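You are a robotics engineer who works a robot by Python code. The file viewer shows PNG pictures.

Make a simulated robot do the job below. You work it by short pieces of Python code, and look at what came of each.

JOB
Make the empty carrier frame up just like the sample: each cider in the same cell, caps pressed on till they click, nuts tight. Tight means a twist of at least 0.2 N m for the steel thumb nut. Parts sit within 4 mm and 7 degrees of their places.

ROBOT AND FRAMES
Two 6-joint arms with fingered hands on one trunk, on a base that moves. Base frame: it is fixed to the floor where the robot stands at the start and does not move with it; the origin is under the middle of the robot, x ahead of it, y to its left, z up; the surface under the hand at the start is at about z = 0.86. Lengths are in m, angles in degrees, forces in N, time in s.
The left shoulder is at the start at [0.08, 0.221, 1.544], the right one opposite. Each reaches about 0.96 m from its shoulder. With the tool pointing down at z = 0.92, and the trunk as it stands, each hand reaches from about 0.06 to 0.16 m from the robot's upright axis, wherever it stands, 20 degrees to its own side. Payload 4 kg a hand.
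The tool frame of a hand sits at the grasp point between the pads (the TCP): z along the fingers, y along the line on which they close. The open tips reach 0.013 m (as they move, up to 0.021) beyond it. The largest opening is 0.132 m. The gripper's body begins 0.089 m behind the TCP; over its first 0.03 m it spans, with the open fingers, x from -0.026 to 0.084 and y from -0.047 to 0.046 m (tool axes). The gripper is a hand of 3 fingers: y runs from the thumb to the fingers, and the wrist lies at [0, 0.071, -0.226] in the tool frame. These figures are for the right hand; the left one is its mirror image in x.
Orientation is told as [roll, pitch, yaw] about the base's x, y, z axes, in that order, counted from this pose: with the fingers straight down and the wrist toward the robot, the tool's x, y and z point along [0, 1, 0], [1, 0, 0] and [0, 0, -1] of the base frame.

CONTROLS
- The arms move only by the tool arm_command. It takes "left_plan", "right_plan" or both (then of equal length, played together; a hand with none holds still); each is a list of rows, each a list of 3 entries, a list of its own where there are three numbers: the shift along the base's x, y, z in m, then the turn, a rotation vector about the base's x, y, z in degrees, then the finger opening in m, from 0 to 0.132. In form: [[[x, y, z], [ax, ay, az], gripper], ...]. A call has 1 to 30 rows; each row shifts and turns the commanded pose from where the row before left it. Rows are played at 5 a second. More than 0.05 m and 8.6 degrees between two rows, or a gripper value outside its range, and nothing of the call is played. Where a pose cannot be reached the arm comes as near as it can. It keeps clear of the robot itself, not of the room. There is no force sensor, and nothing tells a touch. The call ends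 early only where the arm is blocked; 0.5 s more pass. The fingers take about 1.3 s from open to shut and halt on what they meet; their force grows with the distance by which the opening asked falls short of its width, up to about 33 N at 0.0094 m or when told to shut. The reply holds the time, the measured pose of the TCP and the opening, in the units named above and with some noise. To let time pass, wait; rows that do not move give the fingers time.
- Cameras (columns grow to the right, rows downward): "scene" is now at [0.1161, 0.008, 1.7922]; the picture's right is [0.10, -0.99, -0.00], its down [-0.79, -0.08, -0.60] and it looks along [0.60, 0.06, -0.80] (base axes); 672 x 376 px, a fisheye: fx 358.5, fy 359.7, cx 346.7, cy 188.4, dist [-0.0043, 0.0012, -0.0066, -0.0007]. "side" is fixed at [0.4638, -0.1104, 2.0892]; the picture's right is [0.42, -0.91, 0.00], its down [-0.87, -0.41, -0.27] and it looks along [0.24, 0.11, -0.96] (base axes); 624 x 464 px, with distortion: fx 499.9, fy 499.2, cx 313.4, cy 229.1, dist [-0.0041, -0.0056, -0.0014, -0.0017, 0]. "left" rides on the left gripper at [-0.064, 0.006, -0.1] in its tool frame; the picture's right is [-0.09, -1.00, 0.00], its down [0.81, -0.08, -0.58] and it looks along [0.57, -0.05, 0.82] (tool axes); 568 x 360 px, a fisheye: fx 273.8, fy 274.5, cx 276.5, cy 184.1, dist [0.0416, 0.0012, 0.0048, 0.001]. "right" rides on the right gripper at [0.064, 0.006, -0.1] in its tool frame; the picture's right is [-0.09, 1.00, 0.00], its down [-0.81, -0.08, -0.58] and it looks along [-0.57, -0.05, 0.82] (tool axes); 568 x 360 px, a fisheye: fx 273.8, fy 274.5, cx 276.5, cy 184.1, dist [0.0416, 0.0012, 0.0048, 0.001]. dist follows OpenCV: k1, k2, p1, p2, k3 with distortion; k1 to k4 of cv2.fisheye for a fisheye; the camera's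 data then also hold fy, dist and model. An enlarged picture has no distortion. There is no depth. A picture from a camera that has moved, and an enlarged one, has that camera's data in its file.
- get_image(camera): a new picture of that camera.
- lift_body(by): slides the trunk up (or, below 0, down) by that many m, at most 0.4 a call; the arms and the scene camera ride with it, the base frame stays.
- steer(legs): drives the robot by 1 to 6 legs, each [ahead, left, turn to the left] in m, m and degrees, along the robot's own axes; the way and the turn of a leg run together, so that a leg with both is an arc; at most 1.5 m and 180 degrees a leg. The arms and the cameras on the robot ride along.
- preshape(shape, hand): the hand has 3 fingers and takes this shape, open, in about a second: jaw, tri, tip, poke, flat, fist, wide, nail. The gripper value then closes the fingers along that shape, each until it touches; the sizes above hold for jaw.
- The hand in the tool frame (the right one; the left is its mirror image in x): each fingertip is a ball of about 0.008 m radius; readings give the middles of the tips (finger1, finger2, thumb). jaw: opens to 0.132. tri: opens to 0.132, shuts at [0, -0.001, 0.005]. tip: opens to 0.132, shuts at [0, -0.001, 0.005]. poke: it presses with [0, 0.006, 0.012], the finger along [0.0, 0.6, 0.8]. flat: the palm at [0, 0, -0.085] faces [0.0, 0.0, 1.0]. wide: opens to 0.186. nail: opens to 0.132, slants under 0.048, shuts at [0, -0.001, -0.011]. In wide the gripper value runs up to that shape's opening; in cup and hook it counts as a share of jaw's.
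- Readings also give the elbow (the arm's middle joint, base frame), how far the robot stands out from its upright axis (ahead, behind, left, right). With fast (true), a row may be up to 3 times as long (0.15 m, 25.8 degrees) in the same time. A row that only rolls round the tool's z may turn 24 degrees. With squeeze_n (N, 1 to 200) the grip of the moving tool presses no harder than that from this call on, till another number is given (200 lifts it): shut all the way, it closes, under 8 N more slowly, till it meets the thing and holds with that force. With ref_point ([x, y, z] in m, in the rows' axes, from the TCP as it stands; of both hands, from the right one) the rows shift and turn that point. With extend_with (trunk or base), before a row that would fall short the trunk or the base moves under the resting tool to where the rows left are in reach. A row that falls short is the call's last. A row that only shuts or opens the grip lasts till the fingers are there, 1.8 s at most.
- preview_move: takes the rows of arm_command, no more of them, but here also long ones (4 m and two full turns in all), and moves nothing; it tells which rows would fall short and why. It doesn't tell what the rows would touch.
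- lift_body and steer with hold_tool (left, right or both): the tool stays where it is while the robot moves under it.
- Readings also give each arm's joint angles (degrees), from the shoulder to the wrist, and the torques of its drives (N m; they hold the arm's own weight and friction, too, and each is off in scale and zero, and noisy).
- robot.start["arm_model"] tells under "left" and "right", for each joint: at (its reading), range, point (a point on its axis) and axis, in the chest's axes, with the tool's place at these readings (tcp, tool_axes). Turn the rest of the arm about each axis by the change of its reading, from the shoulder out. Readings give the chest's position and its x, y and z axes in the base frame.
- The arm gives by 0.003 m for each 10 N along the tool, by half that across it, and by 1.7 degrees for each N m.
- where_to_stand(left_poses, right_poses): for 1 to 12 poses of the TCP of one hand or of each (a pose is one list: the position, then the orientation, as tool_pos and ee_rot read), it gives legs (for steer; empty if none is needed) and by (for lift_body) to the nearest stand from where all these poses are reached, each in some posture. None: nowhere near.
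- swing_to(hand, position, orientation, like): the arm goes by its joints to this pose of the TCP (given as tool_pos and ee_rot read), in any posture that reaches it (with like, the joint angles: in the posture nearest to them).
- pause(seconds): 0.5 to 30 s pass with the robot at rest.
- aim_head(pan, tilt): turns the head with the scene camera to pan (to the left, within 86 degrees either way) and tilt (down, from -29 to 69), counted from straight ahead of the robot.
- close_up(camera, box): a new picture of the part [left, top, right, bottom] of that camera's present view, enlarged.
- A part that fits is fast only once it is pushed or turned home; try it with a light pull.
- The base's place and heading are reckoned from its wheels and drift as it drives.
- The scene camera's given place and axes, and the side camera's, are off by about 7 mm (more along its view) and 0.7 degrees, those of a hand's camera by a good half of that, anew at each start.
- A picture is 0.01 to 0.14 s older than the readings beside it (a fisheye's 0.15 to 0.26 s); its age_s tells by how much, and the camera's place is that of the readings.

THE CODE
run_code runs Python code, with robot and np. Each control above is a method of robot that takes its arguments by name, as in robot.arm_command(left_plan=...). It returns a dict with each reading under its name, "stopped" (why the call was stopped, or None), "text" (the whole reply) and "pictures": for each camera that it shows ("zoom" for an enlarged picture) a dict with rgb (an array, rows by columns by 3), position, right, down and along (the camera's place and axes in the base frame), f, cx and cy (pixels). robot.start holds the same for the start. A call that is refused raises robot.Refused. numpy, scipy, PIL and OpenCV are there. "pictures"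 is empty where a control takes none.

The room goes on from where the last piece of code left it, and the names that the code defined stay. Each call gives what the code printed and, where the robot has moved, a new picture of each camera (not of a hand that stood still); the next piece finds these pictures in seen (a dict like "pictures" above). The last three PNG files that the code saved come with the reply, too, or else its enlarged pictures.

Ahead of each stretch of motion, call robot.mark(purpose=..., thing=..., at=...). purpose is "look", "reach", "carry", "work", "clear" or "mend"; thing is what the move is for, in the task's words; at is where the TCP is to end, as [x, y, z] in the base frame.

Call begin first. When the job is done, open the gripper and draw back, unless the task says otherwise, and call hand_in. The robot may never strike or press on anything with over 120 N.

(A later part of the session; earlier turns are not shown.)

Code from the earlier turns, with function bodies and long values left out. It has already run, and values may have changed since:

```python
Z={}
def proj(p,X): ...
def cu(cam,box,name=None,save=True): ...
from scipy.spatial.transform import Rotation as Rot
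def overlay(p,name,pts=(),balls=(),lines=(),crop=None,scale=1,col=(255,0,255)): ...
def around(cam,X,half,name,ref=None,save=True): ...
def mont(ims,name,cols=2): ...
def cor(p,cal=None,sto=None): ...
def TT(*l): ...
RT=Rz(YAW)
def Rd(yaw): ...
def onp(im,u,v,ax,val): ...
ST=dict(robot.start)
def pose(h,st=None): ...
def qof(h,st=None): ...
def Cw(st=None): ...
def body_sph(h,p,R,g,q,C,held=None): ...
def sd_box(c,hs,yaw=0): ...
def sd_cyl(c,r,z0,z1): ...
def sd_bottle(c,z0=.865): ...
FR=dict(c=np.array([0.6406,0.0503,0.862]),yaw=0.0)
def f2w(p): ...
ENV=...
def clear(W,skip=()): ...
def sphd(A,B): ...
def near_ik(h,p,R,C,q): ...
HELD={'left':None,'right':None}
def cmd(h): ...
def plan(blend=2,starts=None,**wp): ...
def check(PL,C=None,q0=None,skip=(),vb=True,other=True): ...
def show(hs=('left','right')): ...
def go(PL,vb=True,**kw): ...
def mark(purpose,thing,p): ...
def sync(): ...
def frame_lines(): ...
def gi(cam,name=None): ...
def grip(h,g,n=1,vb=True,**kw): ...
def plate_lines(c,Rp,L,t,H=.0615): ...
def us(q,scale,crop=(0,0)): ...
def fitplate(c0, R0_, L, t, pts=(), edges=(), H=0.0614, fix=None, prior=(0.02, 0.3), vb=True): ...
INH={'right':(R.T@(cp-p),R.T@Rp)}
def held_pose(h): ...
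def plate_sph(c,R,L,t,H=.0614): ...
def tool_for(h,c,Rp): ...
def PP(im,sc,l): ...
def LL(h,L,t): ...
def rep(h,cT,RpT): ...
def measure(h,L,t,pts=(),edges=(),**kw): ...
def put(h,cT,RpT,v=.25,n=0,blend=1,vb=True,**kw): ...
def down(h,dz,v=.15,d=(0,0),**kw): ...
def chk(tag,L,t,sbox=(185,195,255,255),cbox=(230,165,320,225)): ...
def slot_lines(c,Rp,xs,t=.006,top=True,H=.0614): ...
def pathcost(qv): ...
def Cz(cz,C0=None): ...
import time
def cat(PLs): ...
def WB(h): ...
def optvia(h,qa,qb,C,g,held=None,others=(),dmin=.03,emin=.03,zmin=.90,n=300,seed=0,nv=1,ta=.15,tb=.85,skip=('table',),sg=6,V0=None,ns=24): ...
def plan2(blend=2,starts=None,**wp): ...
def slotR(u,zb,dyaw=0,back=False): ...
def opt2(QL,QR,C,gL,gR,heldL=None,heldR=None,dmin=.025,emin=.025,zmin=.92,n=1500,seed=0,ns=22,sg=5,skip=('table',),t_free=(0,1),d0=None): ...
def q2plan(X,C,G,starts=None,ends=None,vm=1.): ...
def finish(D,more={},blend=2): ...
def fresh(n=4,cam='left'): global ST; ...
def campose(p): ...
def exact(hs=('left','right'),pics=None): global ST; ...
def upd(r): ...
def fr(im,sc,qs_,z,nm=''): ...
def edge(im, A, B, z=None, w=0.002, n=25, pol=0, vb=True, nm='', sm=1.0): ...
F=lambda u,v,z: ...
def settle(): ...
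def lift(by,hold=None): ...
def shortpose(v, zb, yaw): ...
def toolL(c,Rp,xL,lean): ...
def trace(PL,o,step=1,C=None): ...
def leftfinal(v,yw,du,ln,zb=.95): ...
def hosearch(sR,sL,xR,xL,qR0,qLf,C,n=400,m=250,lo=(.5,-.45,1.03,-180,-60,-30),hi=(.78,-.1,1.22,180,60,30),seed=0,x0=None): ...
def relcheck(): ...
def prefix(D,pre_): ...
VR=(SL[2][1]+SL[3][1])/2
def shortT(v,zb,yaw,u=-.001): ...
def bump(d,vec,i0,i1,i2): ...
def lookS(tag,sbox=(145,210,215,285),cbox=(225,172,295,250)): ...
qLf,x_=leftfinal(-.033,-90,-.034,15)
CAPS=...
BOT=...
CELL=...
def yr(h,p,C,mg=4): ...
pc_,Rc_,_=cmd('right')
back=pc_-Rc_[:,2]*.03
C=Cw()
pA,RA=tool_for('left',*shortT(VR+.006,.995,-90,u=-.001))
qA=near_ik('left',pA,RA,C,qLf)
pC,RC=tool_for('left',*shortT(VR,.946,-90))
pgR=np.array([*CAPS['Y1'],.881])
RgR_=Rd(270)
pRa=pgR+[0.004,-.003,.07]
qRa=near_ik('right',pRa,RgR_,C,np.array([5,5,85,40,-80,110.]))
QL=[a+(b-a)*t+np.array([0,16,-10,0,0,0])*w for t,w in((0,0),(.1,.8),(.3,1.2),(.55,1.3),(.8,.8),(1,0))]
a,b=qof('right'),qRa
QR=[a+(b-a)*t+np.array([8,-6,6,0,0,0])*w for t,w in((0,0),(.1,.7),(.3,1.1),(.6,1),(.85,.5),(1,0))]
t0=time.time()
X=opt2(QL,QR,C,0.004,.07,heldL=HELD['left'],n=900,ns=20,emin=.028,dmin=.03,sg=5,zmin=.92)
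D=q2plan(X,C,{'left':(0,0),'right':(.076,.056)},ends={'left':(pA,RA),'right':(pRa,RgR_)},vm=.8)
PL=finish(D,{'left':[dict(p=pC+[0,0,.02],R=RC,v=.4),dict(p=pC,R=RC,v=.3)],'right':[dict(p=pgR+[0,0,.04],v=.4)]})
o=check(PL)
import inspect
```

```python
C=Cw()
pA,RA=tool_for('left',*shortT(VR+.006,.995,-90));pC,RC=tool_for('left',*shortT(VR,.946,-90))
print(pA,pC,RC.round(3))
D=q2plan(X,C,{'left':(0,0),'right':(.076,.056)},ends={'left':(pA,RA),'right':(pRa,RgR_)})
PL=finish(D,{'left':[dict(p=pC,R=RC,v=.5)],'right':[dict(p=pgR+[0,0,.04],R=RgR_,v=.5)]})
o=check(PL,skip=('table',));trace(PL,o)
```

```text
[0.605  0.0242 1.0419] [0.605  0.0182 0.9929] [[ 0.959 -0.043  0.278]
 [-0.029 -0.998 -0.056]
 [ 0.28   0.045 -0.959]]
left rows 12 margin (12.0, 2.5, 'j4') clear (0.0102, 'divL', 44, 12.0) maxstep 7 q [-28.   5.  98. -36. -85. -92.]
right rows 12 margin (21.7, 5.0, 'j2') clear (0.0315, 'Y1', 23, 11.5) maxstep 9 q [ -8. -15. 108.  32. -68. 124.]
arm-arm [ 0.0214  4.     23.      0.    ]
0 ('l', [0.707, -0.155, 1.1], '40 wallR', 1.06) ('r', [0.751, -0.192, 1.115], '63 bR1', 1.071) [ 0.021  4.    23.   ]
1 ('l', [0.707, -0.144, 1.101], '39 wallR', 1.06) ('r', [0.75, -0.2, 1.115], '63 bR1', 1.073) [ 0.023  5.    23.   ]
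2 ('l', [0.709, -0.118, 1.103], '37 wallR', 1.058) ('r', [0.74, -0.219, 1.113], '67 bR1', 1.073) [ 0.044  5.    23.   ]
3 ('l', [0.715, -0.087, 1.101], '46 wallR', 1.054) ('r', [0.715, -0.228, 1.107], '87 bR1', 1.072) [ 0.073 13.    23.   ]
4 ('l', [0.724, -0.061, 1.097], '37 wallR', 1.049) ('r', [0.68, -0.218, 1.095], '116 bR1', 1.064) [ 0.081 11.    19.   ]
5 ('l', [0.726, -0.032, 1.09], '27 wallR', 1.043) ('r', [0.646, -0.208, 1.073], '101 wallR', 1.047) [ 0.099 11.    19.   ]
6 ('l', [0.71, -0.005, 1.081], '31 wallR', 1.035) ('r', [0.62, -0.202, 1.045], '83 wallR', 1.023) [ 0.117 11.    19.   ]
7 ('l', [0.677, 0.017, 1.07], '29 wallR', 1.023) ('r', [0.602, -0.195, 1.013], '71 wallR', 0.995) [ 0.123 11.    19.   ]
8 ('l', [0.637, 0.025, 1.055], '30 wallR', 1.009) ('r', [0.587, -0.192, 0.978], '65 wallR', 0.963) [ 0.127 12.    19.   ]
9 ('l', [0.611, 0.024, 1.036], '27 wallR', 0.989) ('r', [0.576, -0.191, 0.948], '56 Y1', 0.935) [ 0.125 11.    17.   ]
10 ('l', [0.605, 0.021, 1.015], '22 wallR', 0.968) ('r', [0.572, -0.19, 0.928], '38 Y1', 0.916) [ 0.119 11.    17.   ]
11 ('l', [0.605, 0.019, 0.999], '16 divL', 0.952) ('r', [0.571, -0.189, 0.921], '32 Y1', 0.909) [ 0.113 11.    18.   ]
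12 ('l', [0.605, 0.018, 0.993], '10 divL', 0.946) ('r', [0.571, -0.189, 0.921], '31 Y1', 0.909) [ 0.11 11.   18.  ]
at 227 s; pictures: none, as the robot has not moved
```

```python
mark('carry','short divider',pC)
go(PL);settle()
rep('left',*shortT(VR,.946,-90))
c,Rp=held_pose('left')
for cam in('side','scene'):
    p=cor(gi(cam));P=proj(p,np.array(plate_lines(c,Rp,.124,.006)[0]));print(cam,P.min(0),P.max(0))
```

```text
left p [0.6039 0.0194 0.9929] yaw -92.6 z [ 0.279 -0.058 -0.959] err mm [-1.1  1.2 -0. ] deg [-0.1 -0.  -0.1] g 0.0004 q [-27.8   5.1  98.3 -35.9 -85.  -91.8]
right p [ 0.5722 -0.1884  0.9188] yaw -89.9 z [ 0.003 -0.002 -1.   ] err mm [ 1.   0.4 -2.2] deg [-0.1 -0.2  0.1] g 0.0563 q [ -8.6 -14.9 107.2  32.3 -67.9 123.4]
  part off target mm [-1.   1.1  0.1] deg [-0.1  -0.03 -0.07]
side [194.4841 215.8773] [207.9461 274.7442]
scene [264.6785 181.5812] [283.5652 234.2668]
at 232 s; pictures: scene, right, left, side
```

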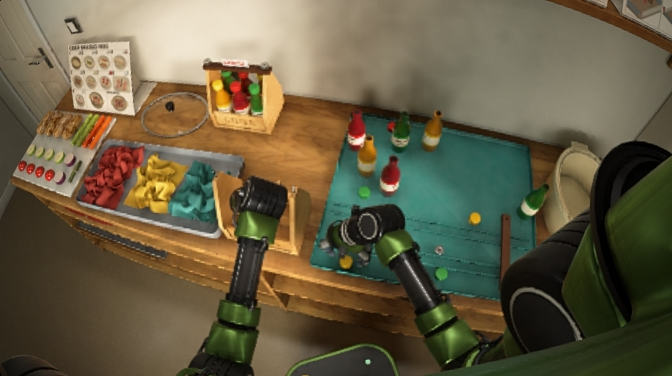

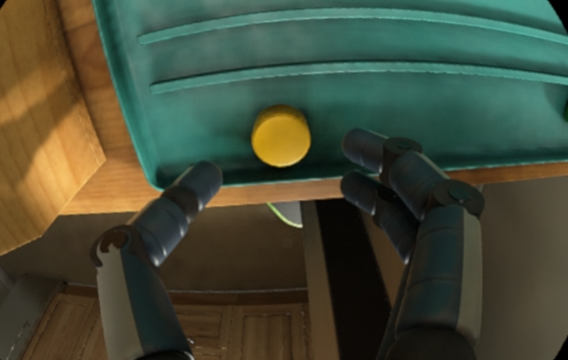

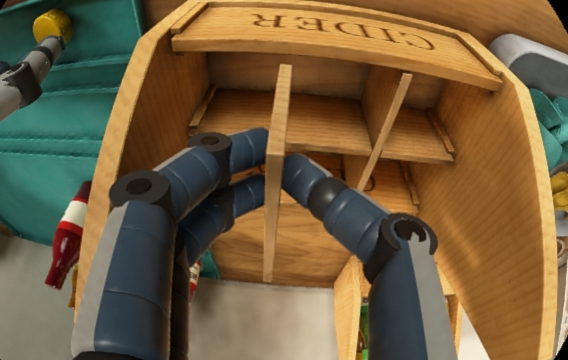

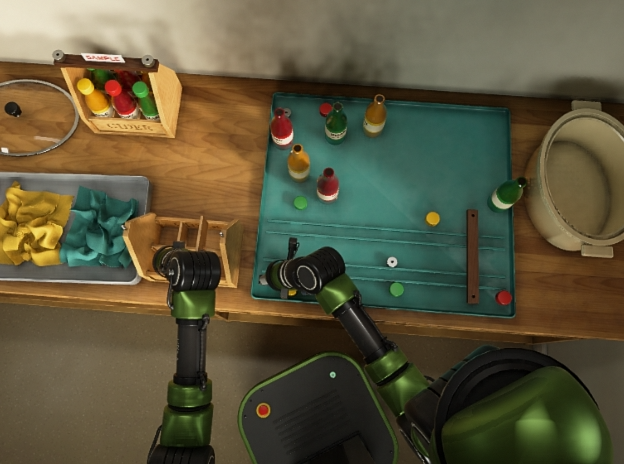

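```python
lookS('H',sbox=(165,205,235,257),cbox=(240,172,310,242))
```

```text
at 232 s; pictures: o1.png, o2.png, o3.png
```

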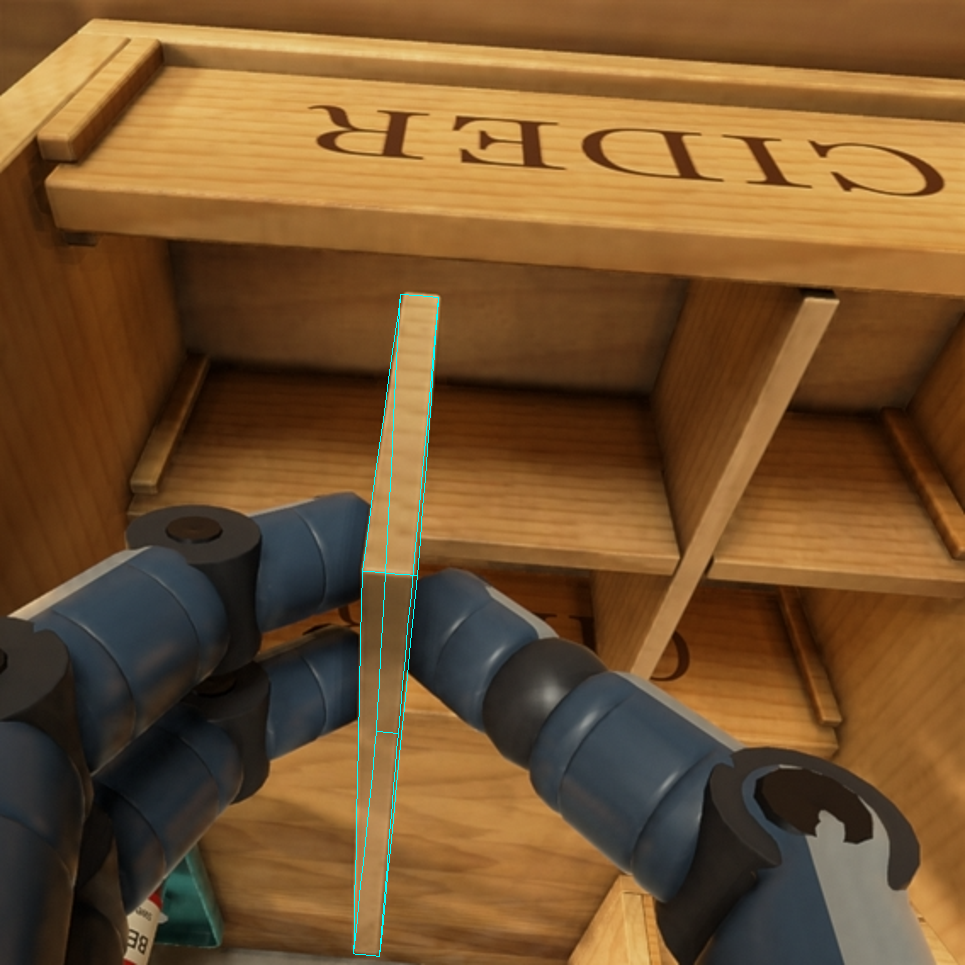

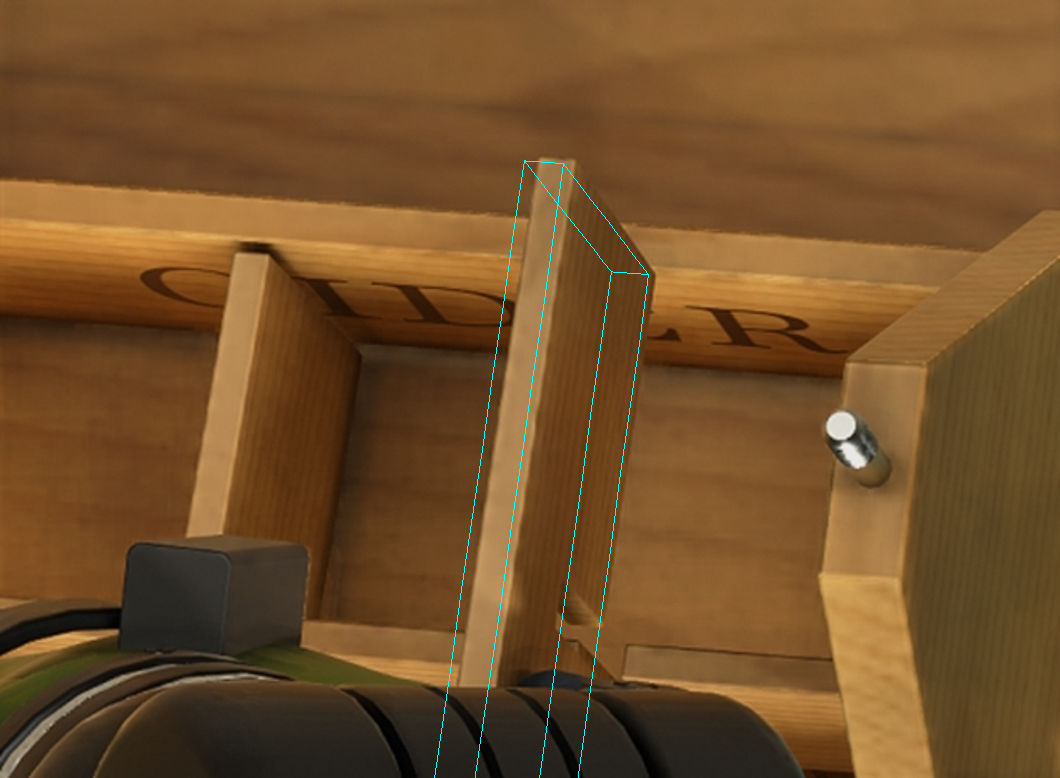

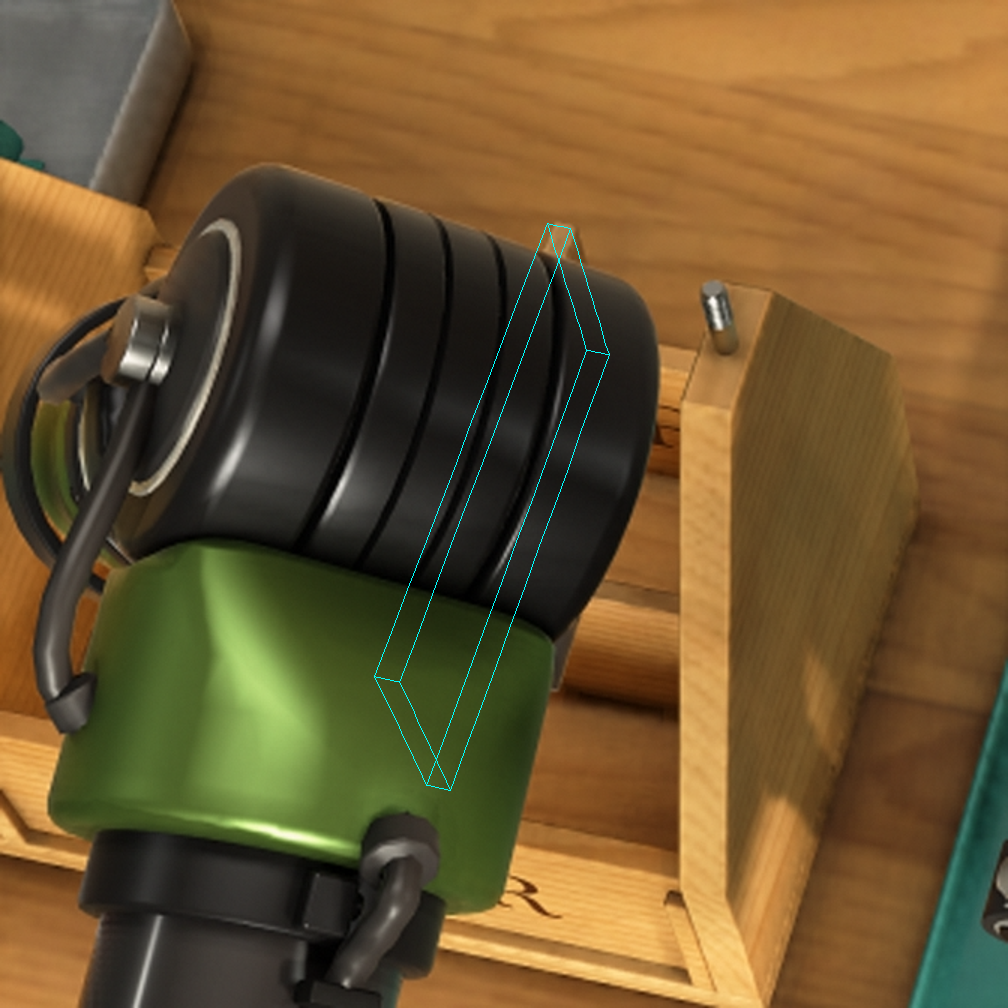

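```python
pts=PP('lH',1.7,[((403,293),(-1,-1,-1)),((440,296),(-1,1,-1)),((364,570),(-1,-1,1)),((417,573),(-1,1,1)),((354,954),(1,-1,1)),((380,956),(1,1,1))])
ps=PP('sH',1.7,[((540,157),(1,1,1)),((576,160),(1,-1,1)),((656,274),(1,-1,-1))])
es=PP('sH',1.7,[((460,686),(None,1,1)),((497,686),(None,-1,1)),((500,420),(None,1,1)),((537,420),(None,-1,1))])
cT,RT_=shortT(VR,.946,-90)
for nm,a,b in(('left',pts,()),('all',pts+ps,es)):
    c,R=fitplate(*held_pose('left'),.124,.006,pts=a,edges=b,H=.0618)
    print(nm,((c-cT)*1000).round(1),np.degrees(Rot.from_matrix(R@RT_.T).as_rotvec()).round(2))
cu('side',(192,235,222,257),'sH2',False)
im=overlay(cor(Z['sH2']),'o2',lines=plate_lines(c,R,.124,.006)+slot_lines(c,R,[0],top=False)+[[RT@F(u,VR+s*.0038,.9364) for u in(-.003,.003)] for s in(-1,1)],scale=1.7,col=(0,255,255))
print(cT-FR['c'],RT_.round(3))
```

```text
res mm [-0.1 -0.  -0.   0.1 -0.   0.  -0.1  0.1 -0.1  0.1 -0.1  0.1  0.   0.1  0.   0.  -0.  -0. ] sd [0.35 0.15 0.31 0.28 0.18 0.14]
left [-1.   1.3 -0.2] [ 0.12 -0.13 -0.04]
res mm [-0.1 -0.3 -0.1 -0.1 -0.4 -0.  -0.3  0.2 -0.4 -0.2 -0.  -0.2 -0.4  0.7 -1.2 -0.4  0.5 -1.2  0.8  0.2  0.3  0.3  0.2  0.2  0.2 -0.4 -0.  -0.8 -0.3
 -0.8 -0.3] sd [0.18 0.1  0.23 0.19 0.14 0.1 ]
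all [-0.2  0.6 -1.1] [ 0.42 -0.17 -0.42]
[-0.001  -0.0329  0.1144] [[ 1.     0.001  0.   ]
 [-0.001  1.     0.   ]
 [ 0.     0.     1.   ]]
at 232 s; pictures: o2.png
```

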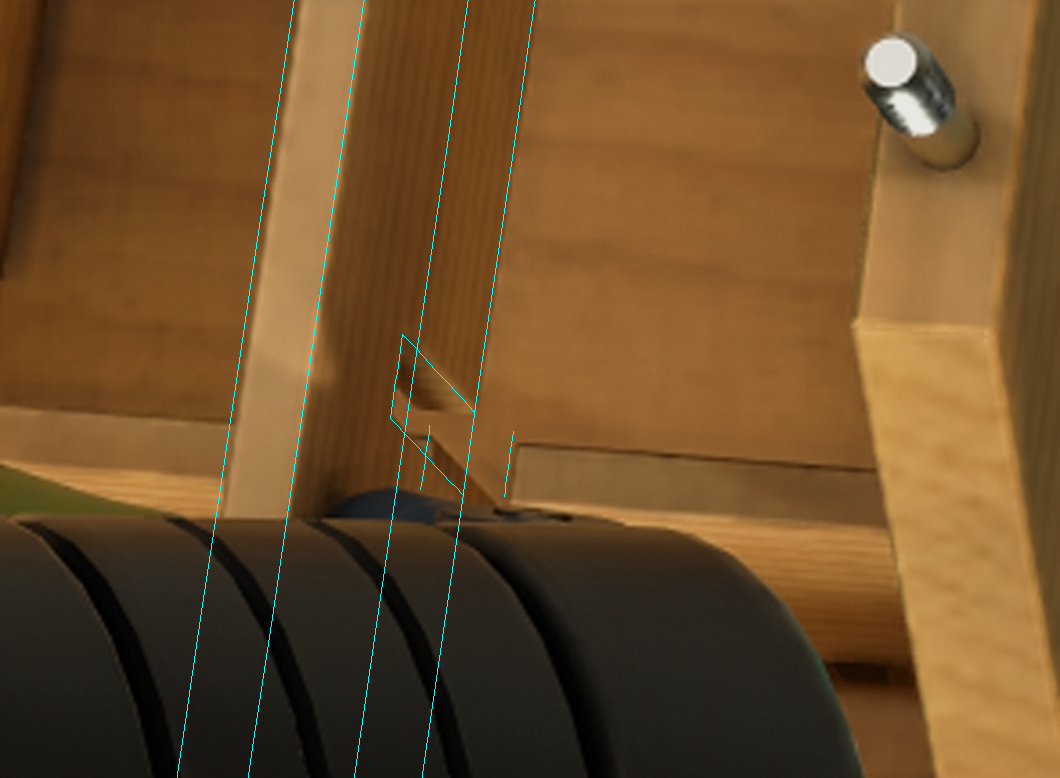

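```python
p,Rt=pose('left');INH['left']=(Rt.T@(c-p),Rt.T@R);HELD['left']=plate_sph(*INH['left'],.124,.006)
cT,RT_=shortT(VR-.0002,.931,-90,u=-.0007)
mark('carry','short divider',tool_for('left',*shortT(VR,.8745,-90))[0])
put('left',cT,RT_,v=.15);settle();show(['left']);rep('left',cT,RT_)
lookS('I',sbox=(175,212,235,257),cbox=(240,172,310,242))
cu('side',(192,235,222,257),'sI2',False);c,R=held_pose('left')
im=overlay(cor(Z['sI2']),'o3',lines=plate_lines(c,R,.124,.006)+slot_lines(c,R,[0],top=False)+[[RT@F(u,VR+s*.0038,.9364) for u in(-.003,.003)] for s in(-1,1)],scale=1.7,col=(0,255,255))
```

```text
left p [0.6039 0.0194 0.9791] yaw -92.1 z [ 0.277 -0.064 -0.959] err mm [-1.6  2.1  0.1] deg [-0.2 -0.  -0. ] g 0.0005 q [-27.8   5.   95.9 -35.7 -83.4 -90.1]
  part off target mm [-0.5  0.9 -0. ] deg [-0.07 -0.    0.05]
left p [0.604  0.0194 0.9792] yaw -92.0 z [ 0.277 -0.063 -0.959] err mm [-1.5  2.1  0.2] deg [-0.1 -0.   0.1] g 0.0005 q [-27.9   5.1  95.9 -35.8 -83.4 -90. ]
  part off target mm [-0.5  1.   0.1] deg [-0.04 -0.02  0.14]
at 233 s; pictures: scene, left, side, o1.png, o2.png, o3.png
```

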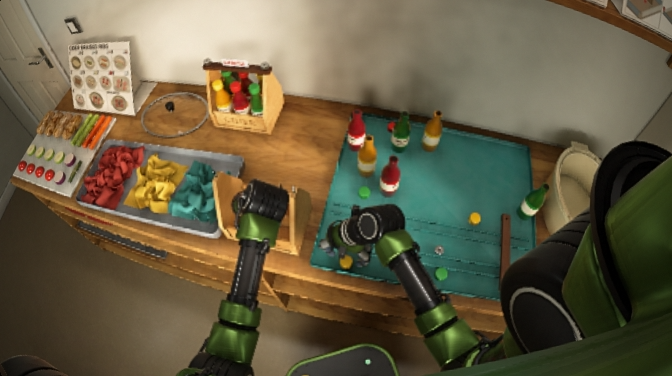

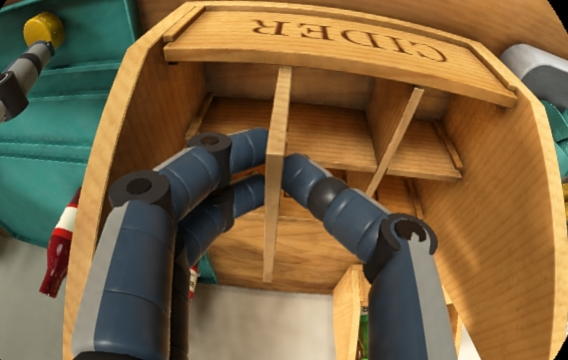

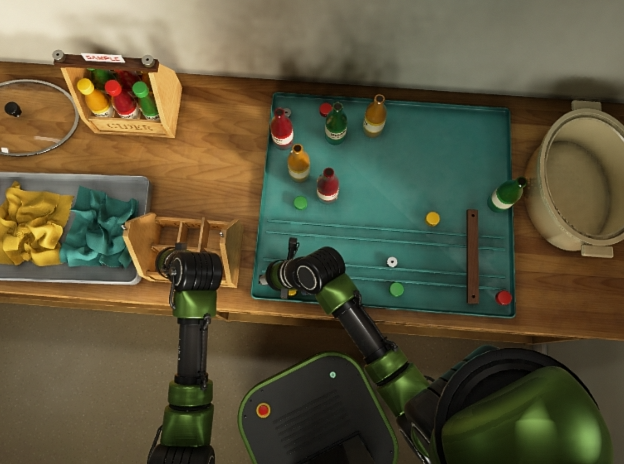

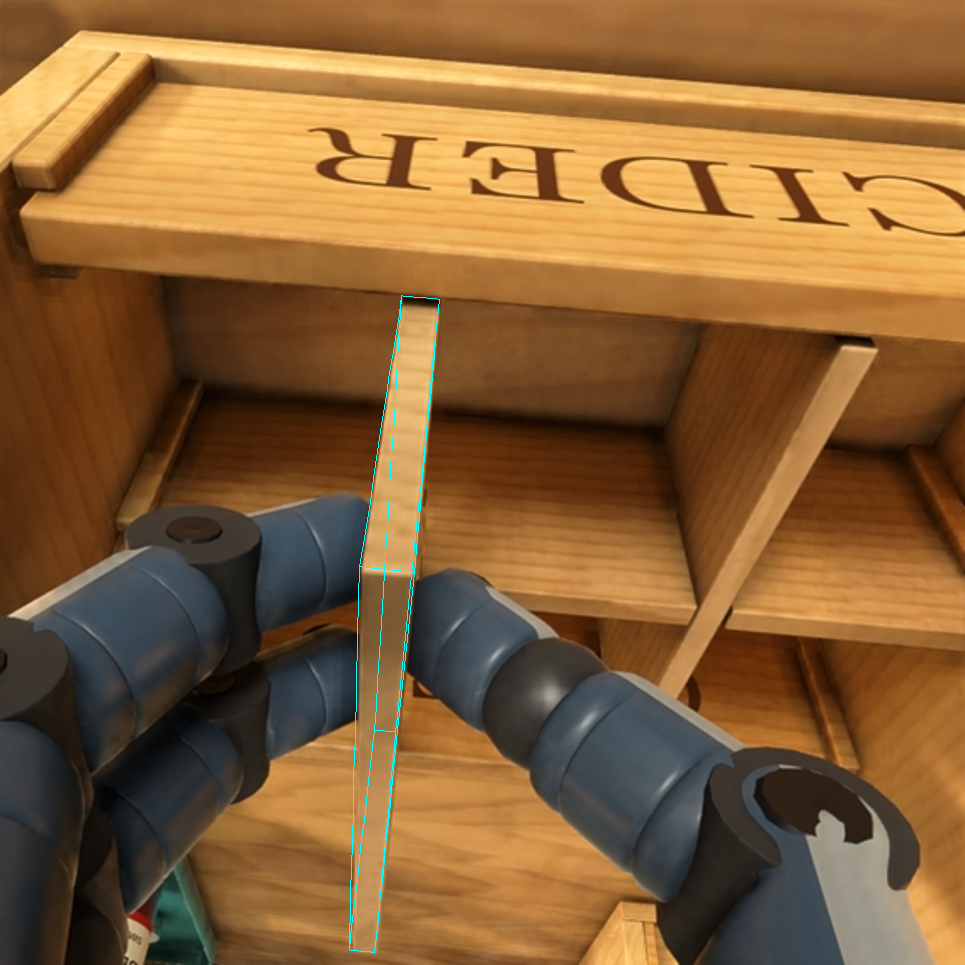

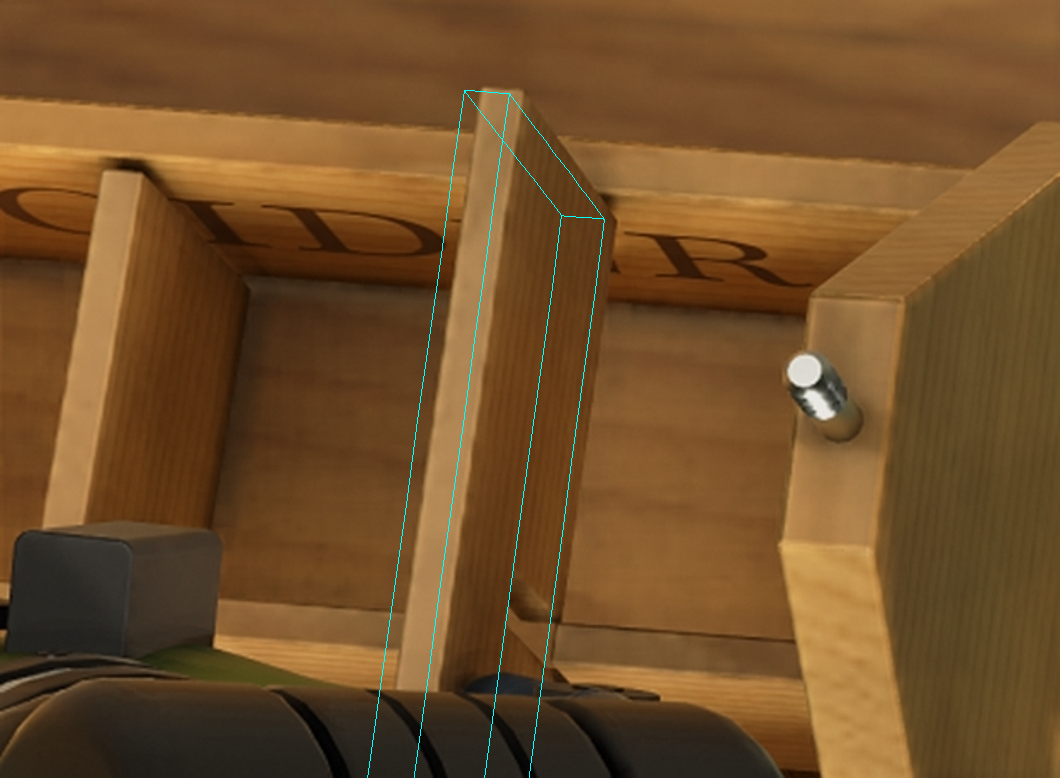

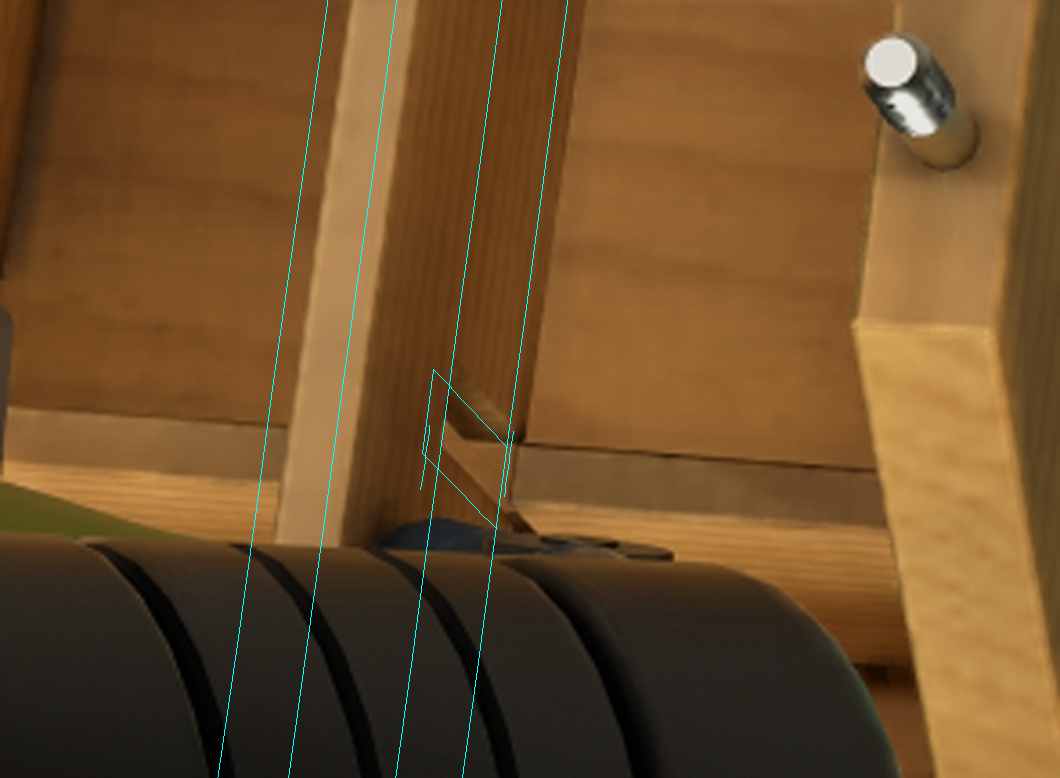

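```python
down('left',.022,v=.2,d=(-.0003,.0002));settle();show(['left']);rep('left',*shortT(VR,.909,-90,u=-.001))
lookS('J',sbox=(175,212,235,257),cbox=(240,172,310,242))
cu('side',(192,235,222,257),'sJ2',False);c,R=held_pose('left')
im=overlay(cor(Z['sJ2']),'o3',lines=plate_lines(c,R,.124,.006)+slot_lines(c,R,[0],top=False)+[[RT@F(u,VR+s*.0038,.9364) for u in(-.003,.003)] for s in(-1,1)],scale=1.7,col=(0,255,255))
```

```text
left p [0.6041 0.0181 0.9567] yaw -92.1 z [ 0.278 -0.063 -0.959] err mm [-1.1  0.6 -0.3] deg [-0.1 -0.1 -0. ] g 0.0005 q [-27.9   4.8  92.7 -36.1 -80.6 -87.9]
left p [0.6041 0.0182 0.9568] yaw -92.1 z [ 0.278 -0.063 -0.959] err mm [-1.1  0.7 -0.2] deg [-0.1 -0.1 -0. ] g 0.0005 q [-27.9   4.8  92.7 -36.1 -80.6 -87.9]
  part off target mm [-0.  -0.4 -0.3] deg [-0.04 -0.08  0.05]
at 235 s; pictures: scene, left, side, o1.png, o2.png, o3.png
```

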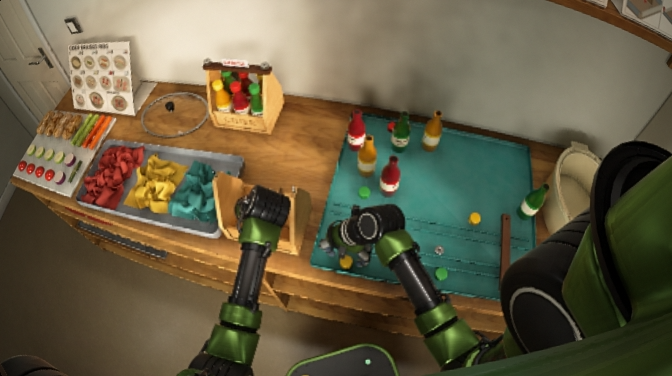

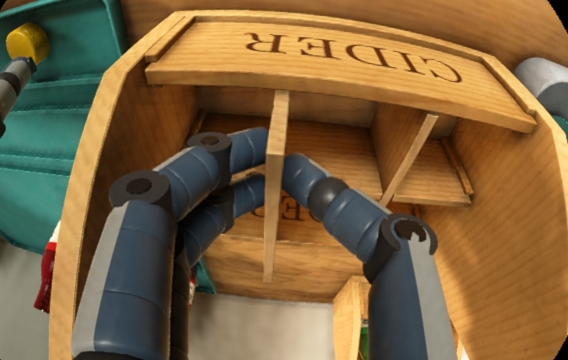

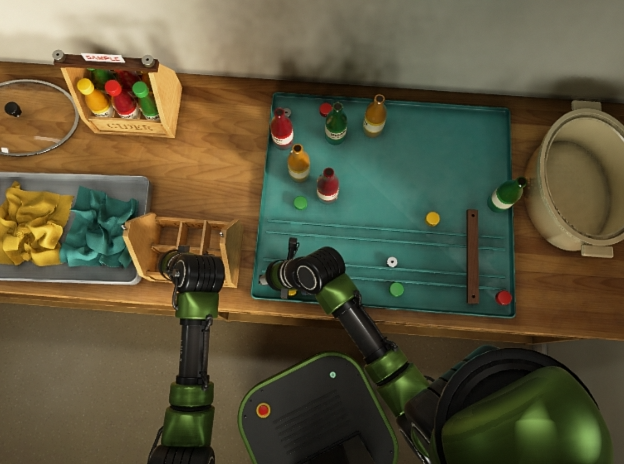

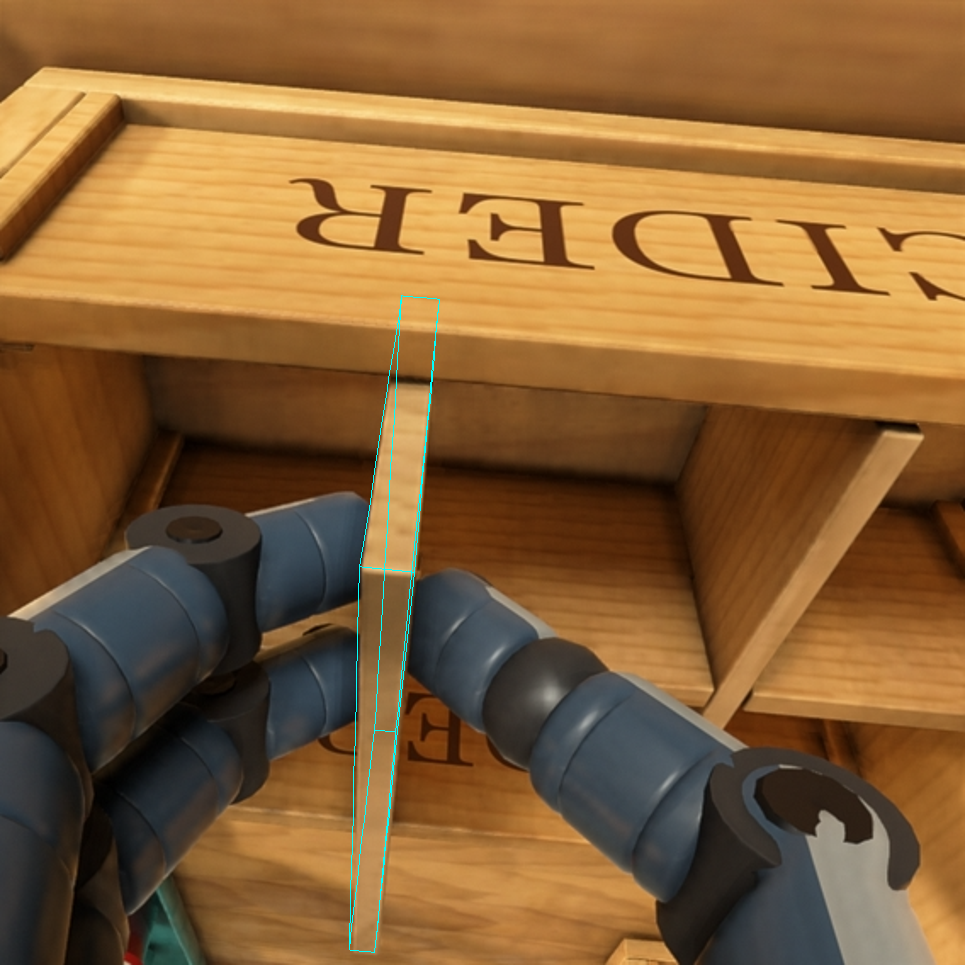

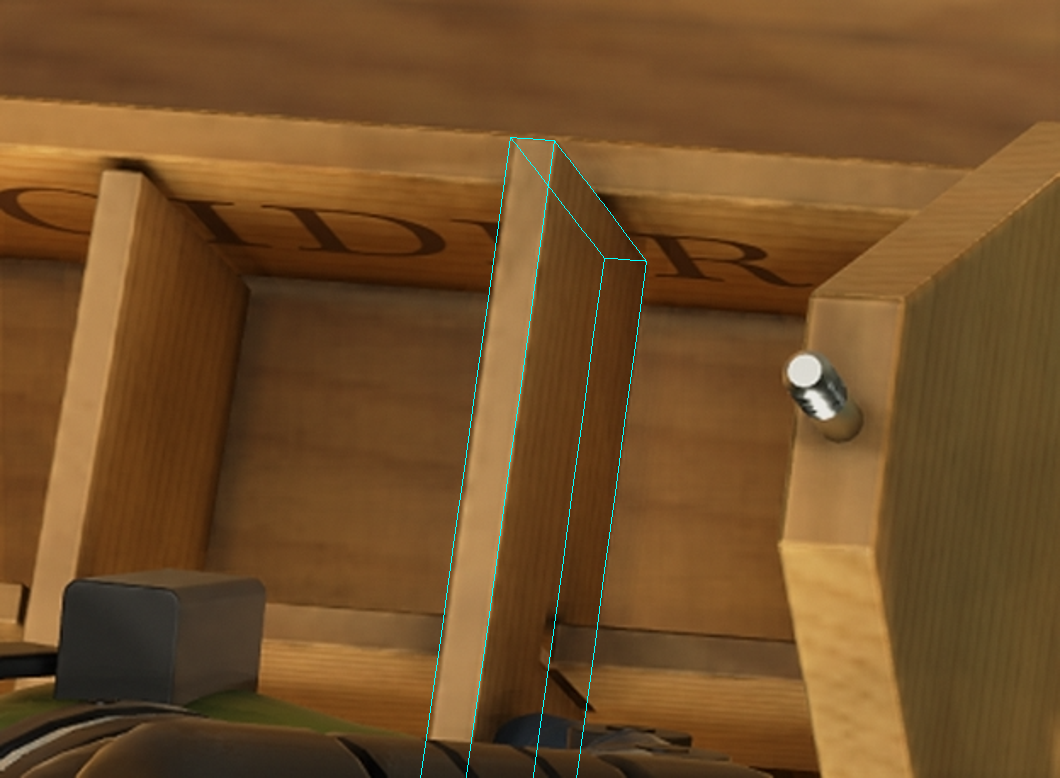

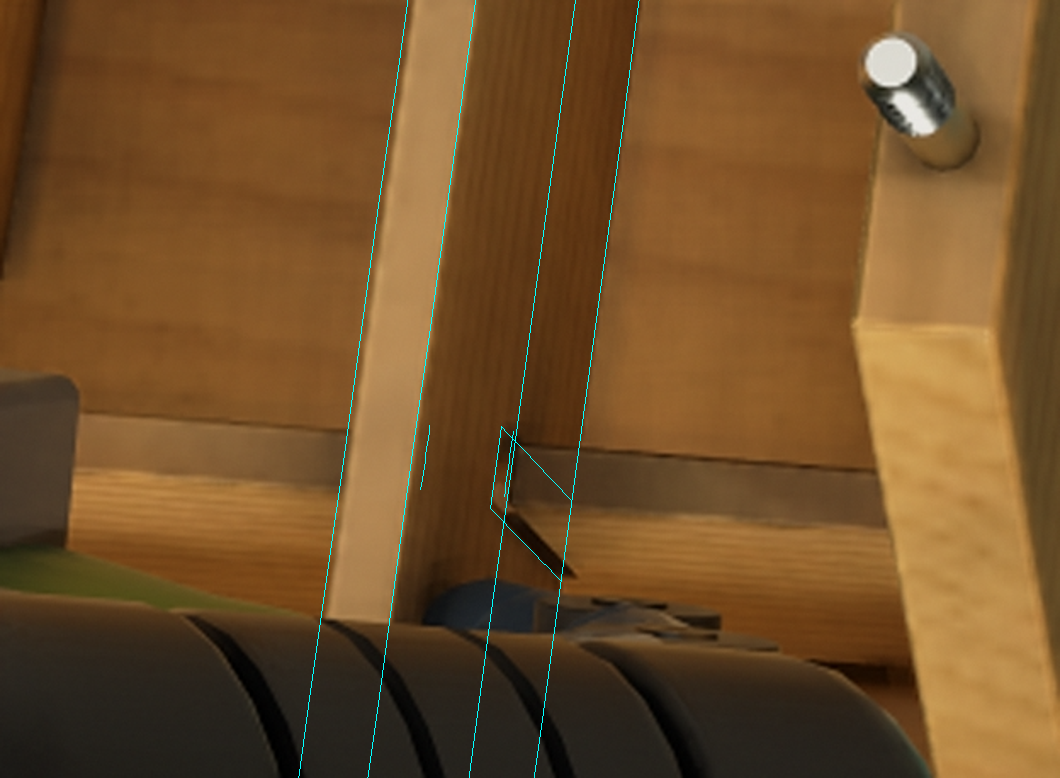

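```python
mark('work','short divider',pose('left')[0]-[0,0,.035])
down('left',.008,v=.15)
e=(pose('left')[0]-cmd('left')[0])[2];print('z err',e)
if e<.0032:
    down('left',.0285,v=.25);settle();show(['left']);rep('left',*shortT(VR,.8745,-90,u=-.001))
lookS('K',sbox=(175,212,245,264),cbox=(240,172,310,242))
```

```text
left p [0.6044 0.0185 0.9503] yaw -92.0 z [ 0.277 -0.061 -0.959] err mm [-0.8  1.   1.2] deg [-0.  -0.1  0. ] g 0.0005 q [-27.9   4.8  91.4 -36.2 -79.6 -87.1]
z err 0.0012002247247420161
left p [0.6038 0.0186 0.9207] yaw -92.0 z [ 0.28  -0.063 -0.958] err mm [-1.4  1.1  0.1] deg [-0.2 -0.2  0.1] g 0.0005 q [-27.9   5.   86.4 -36.8 -75.7 -84.2]
left p [0.6038 0.0186 0.9206] yaw -92.0 z [ 0.28  -0.063 -0.958] err mm [-1.4  1.1  0.1] deg [-0.2 -0.2  0.1] g 0.0004 q [-27.8   5.   86.4 -36.8 -75.7 -84.2]
  part off target mm [-0.3  0.  -1.9] deg [-0.08 -0.19  0.18]
at 237 s; pictures: scene, left, side, o1.png, o2.png, o3.png
```

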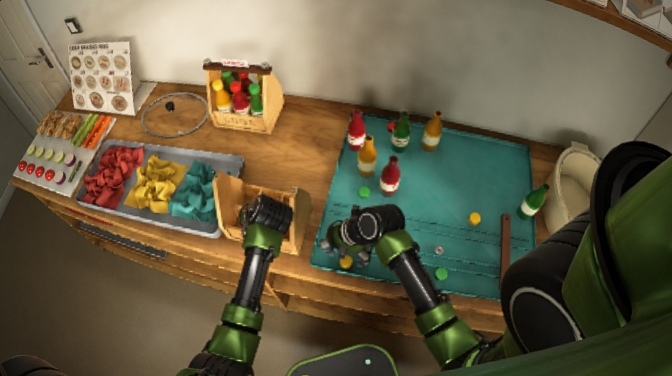

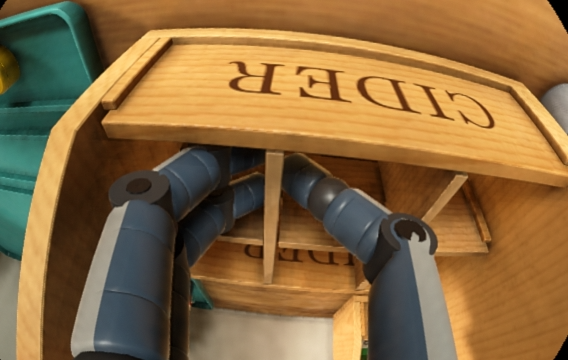

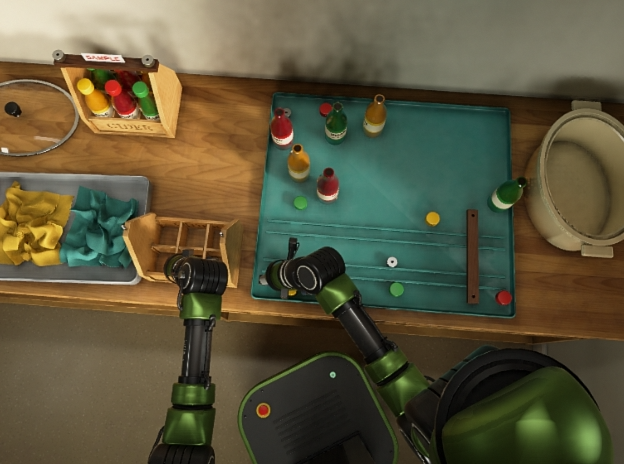

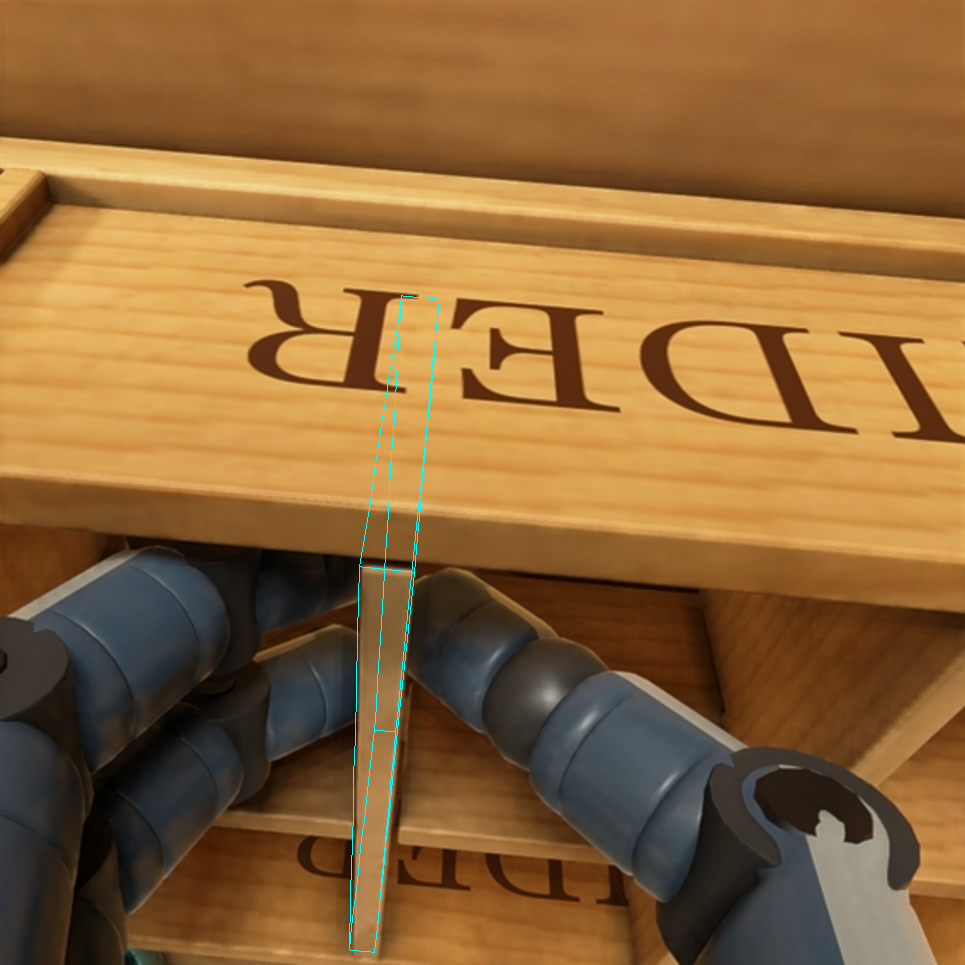

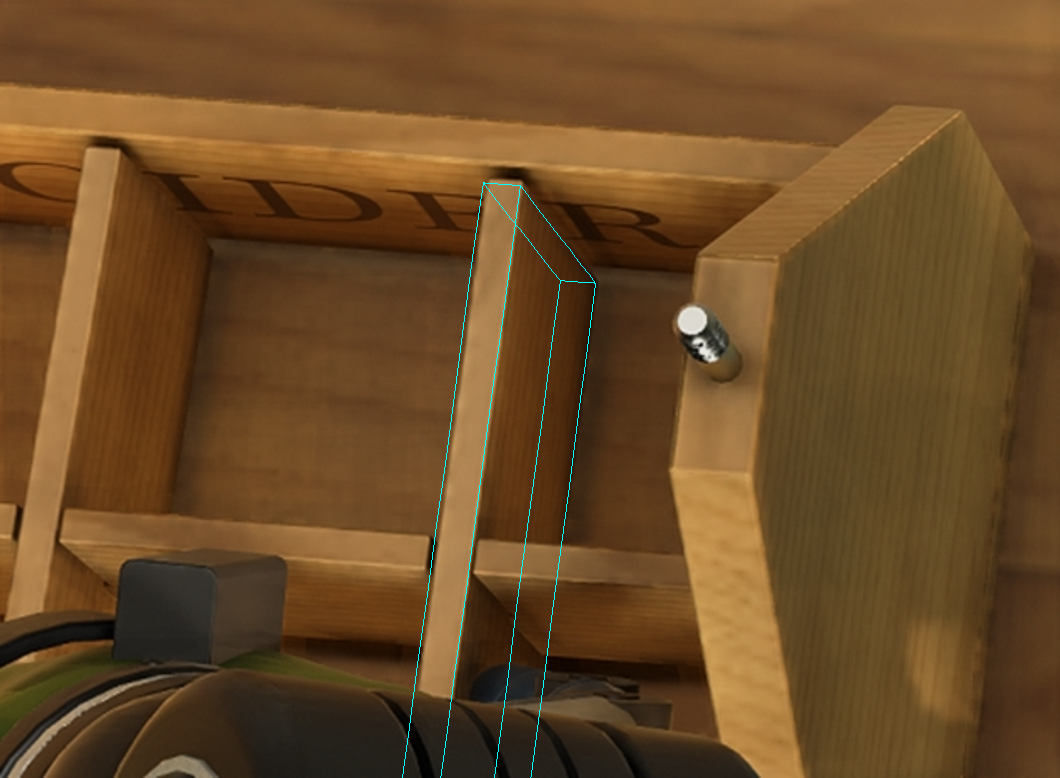

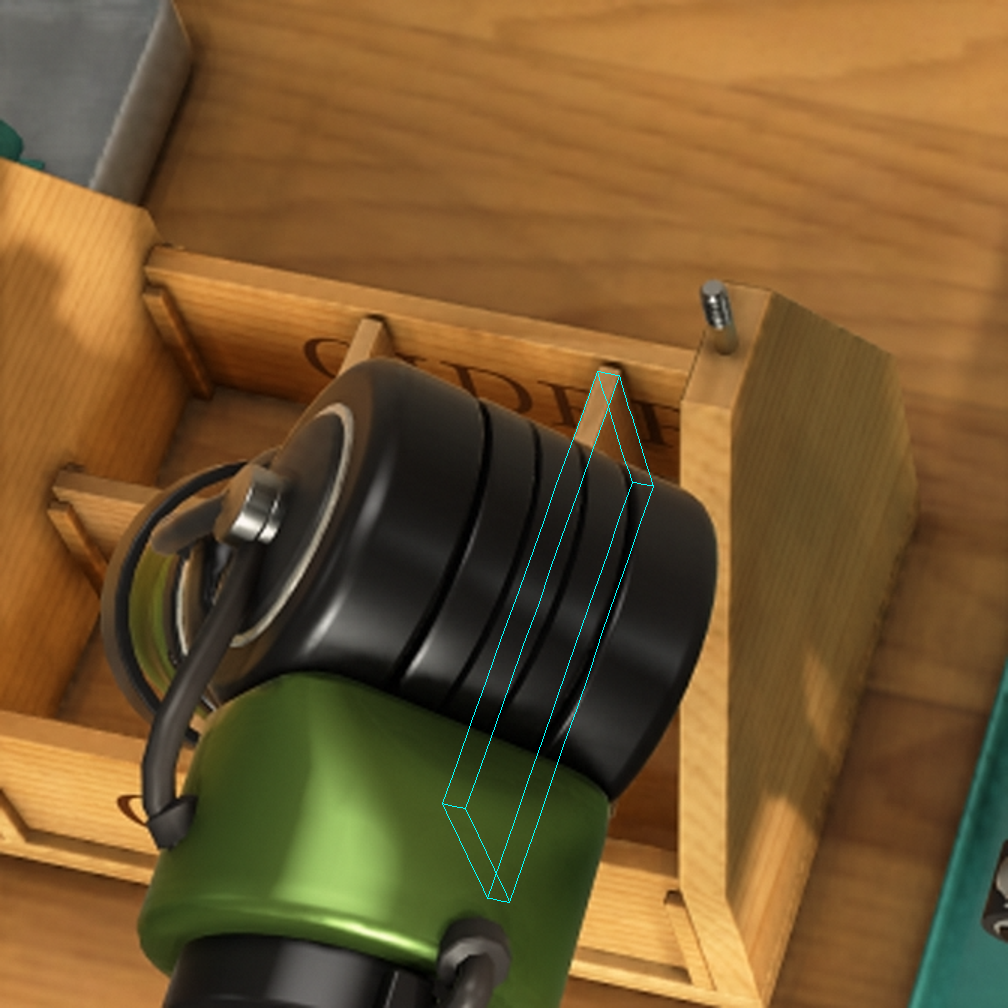

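```python
def circ(c,r,z=None,n=36,R=None):
    t=np.linspace(0,2*np.pi,n+1);c=np.array(c,float);c=np.r_[c[:2],z] if z is not None else c;R=np.eye(3) if R is None else R
    return [RT@(c+R@[r*np.cos(a),r*np.sin(a),0]) for a in t]
print(CAPS,BOT,CELL)
p=gi('right');u,v=proj(cor(p),RT@np.r_[CAPS['Y1'][:2],.875])[0];print(u,v)
cu('right',[u-55,v-55,u+55,v+55],'rY1',False)
overlay(cor(Z['rY1']),'o1',lines=[circ(CAPS['Y1'],.01675,.8818),circ(CAPS['Y1'],.01675,.865)],scale=1.6,col=(255,0,255))
around('side',RT@np.r_[CAPS['G1'][:2],.875],14,'sG1',save=False);overlay(cor(Z['sG1']),'o2',lines=[circ(CAPS['G1'],.01675,.8818),circ(CAPS['G1'],.01675,.865)],scale=1.6,col=(255,0,255))
cu('side',(70,62,170,137),'sSam',False);overlay(cor(Z['sSam']),'o3',scale=1.7)
```

```text
{'Y1': (0.5712, -0.1888), 'G1': (0.7889, -0.1942), 'R1': (1.058, -0.24), 'G2': (0.5876, -0.445), 'Y2': (0.7737, -0.5295), 'R2': (0.5866, -0.7061), 'nut1': (0.6543, -0.4323), 'nut2': (1.0385, -0.1358)} {'bR1': (0.8211, -0.2606), 'bY1': (0.8731, -0.1848), 'bR2': (0.9609, -0.1344), 'bG1': (0.9868, -0.2697), 'bY2': (1.0145, -0.3675), 'bG2': (0.8322, -0.6972)} {'FL': array([0.6065, 0.1169]), 'FM': array([0.6064, 0.0509]), 'FR': array([ 0.6063, -0.0151]), 'BL': array([0.6728, 0.1169]), 'BM': array([0.6727, 0.0509]), 'BR': array([ 0.6726, -0.0151])}
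281.09216202883226 138.24311780736275
at 237 s; pictures: o1.png, o2.png, o3.png
```

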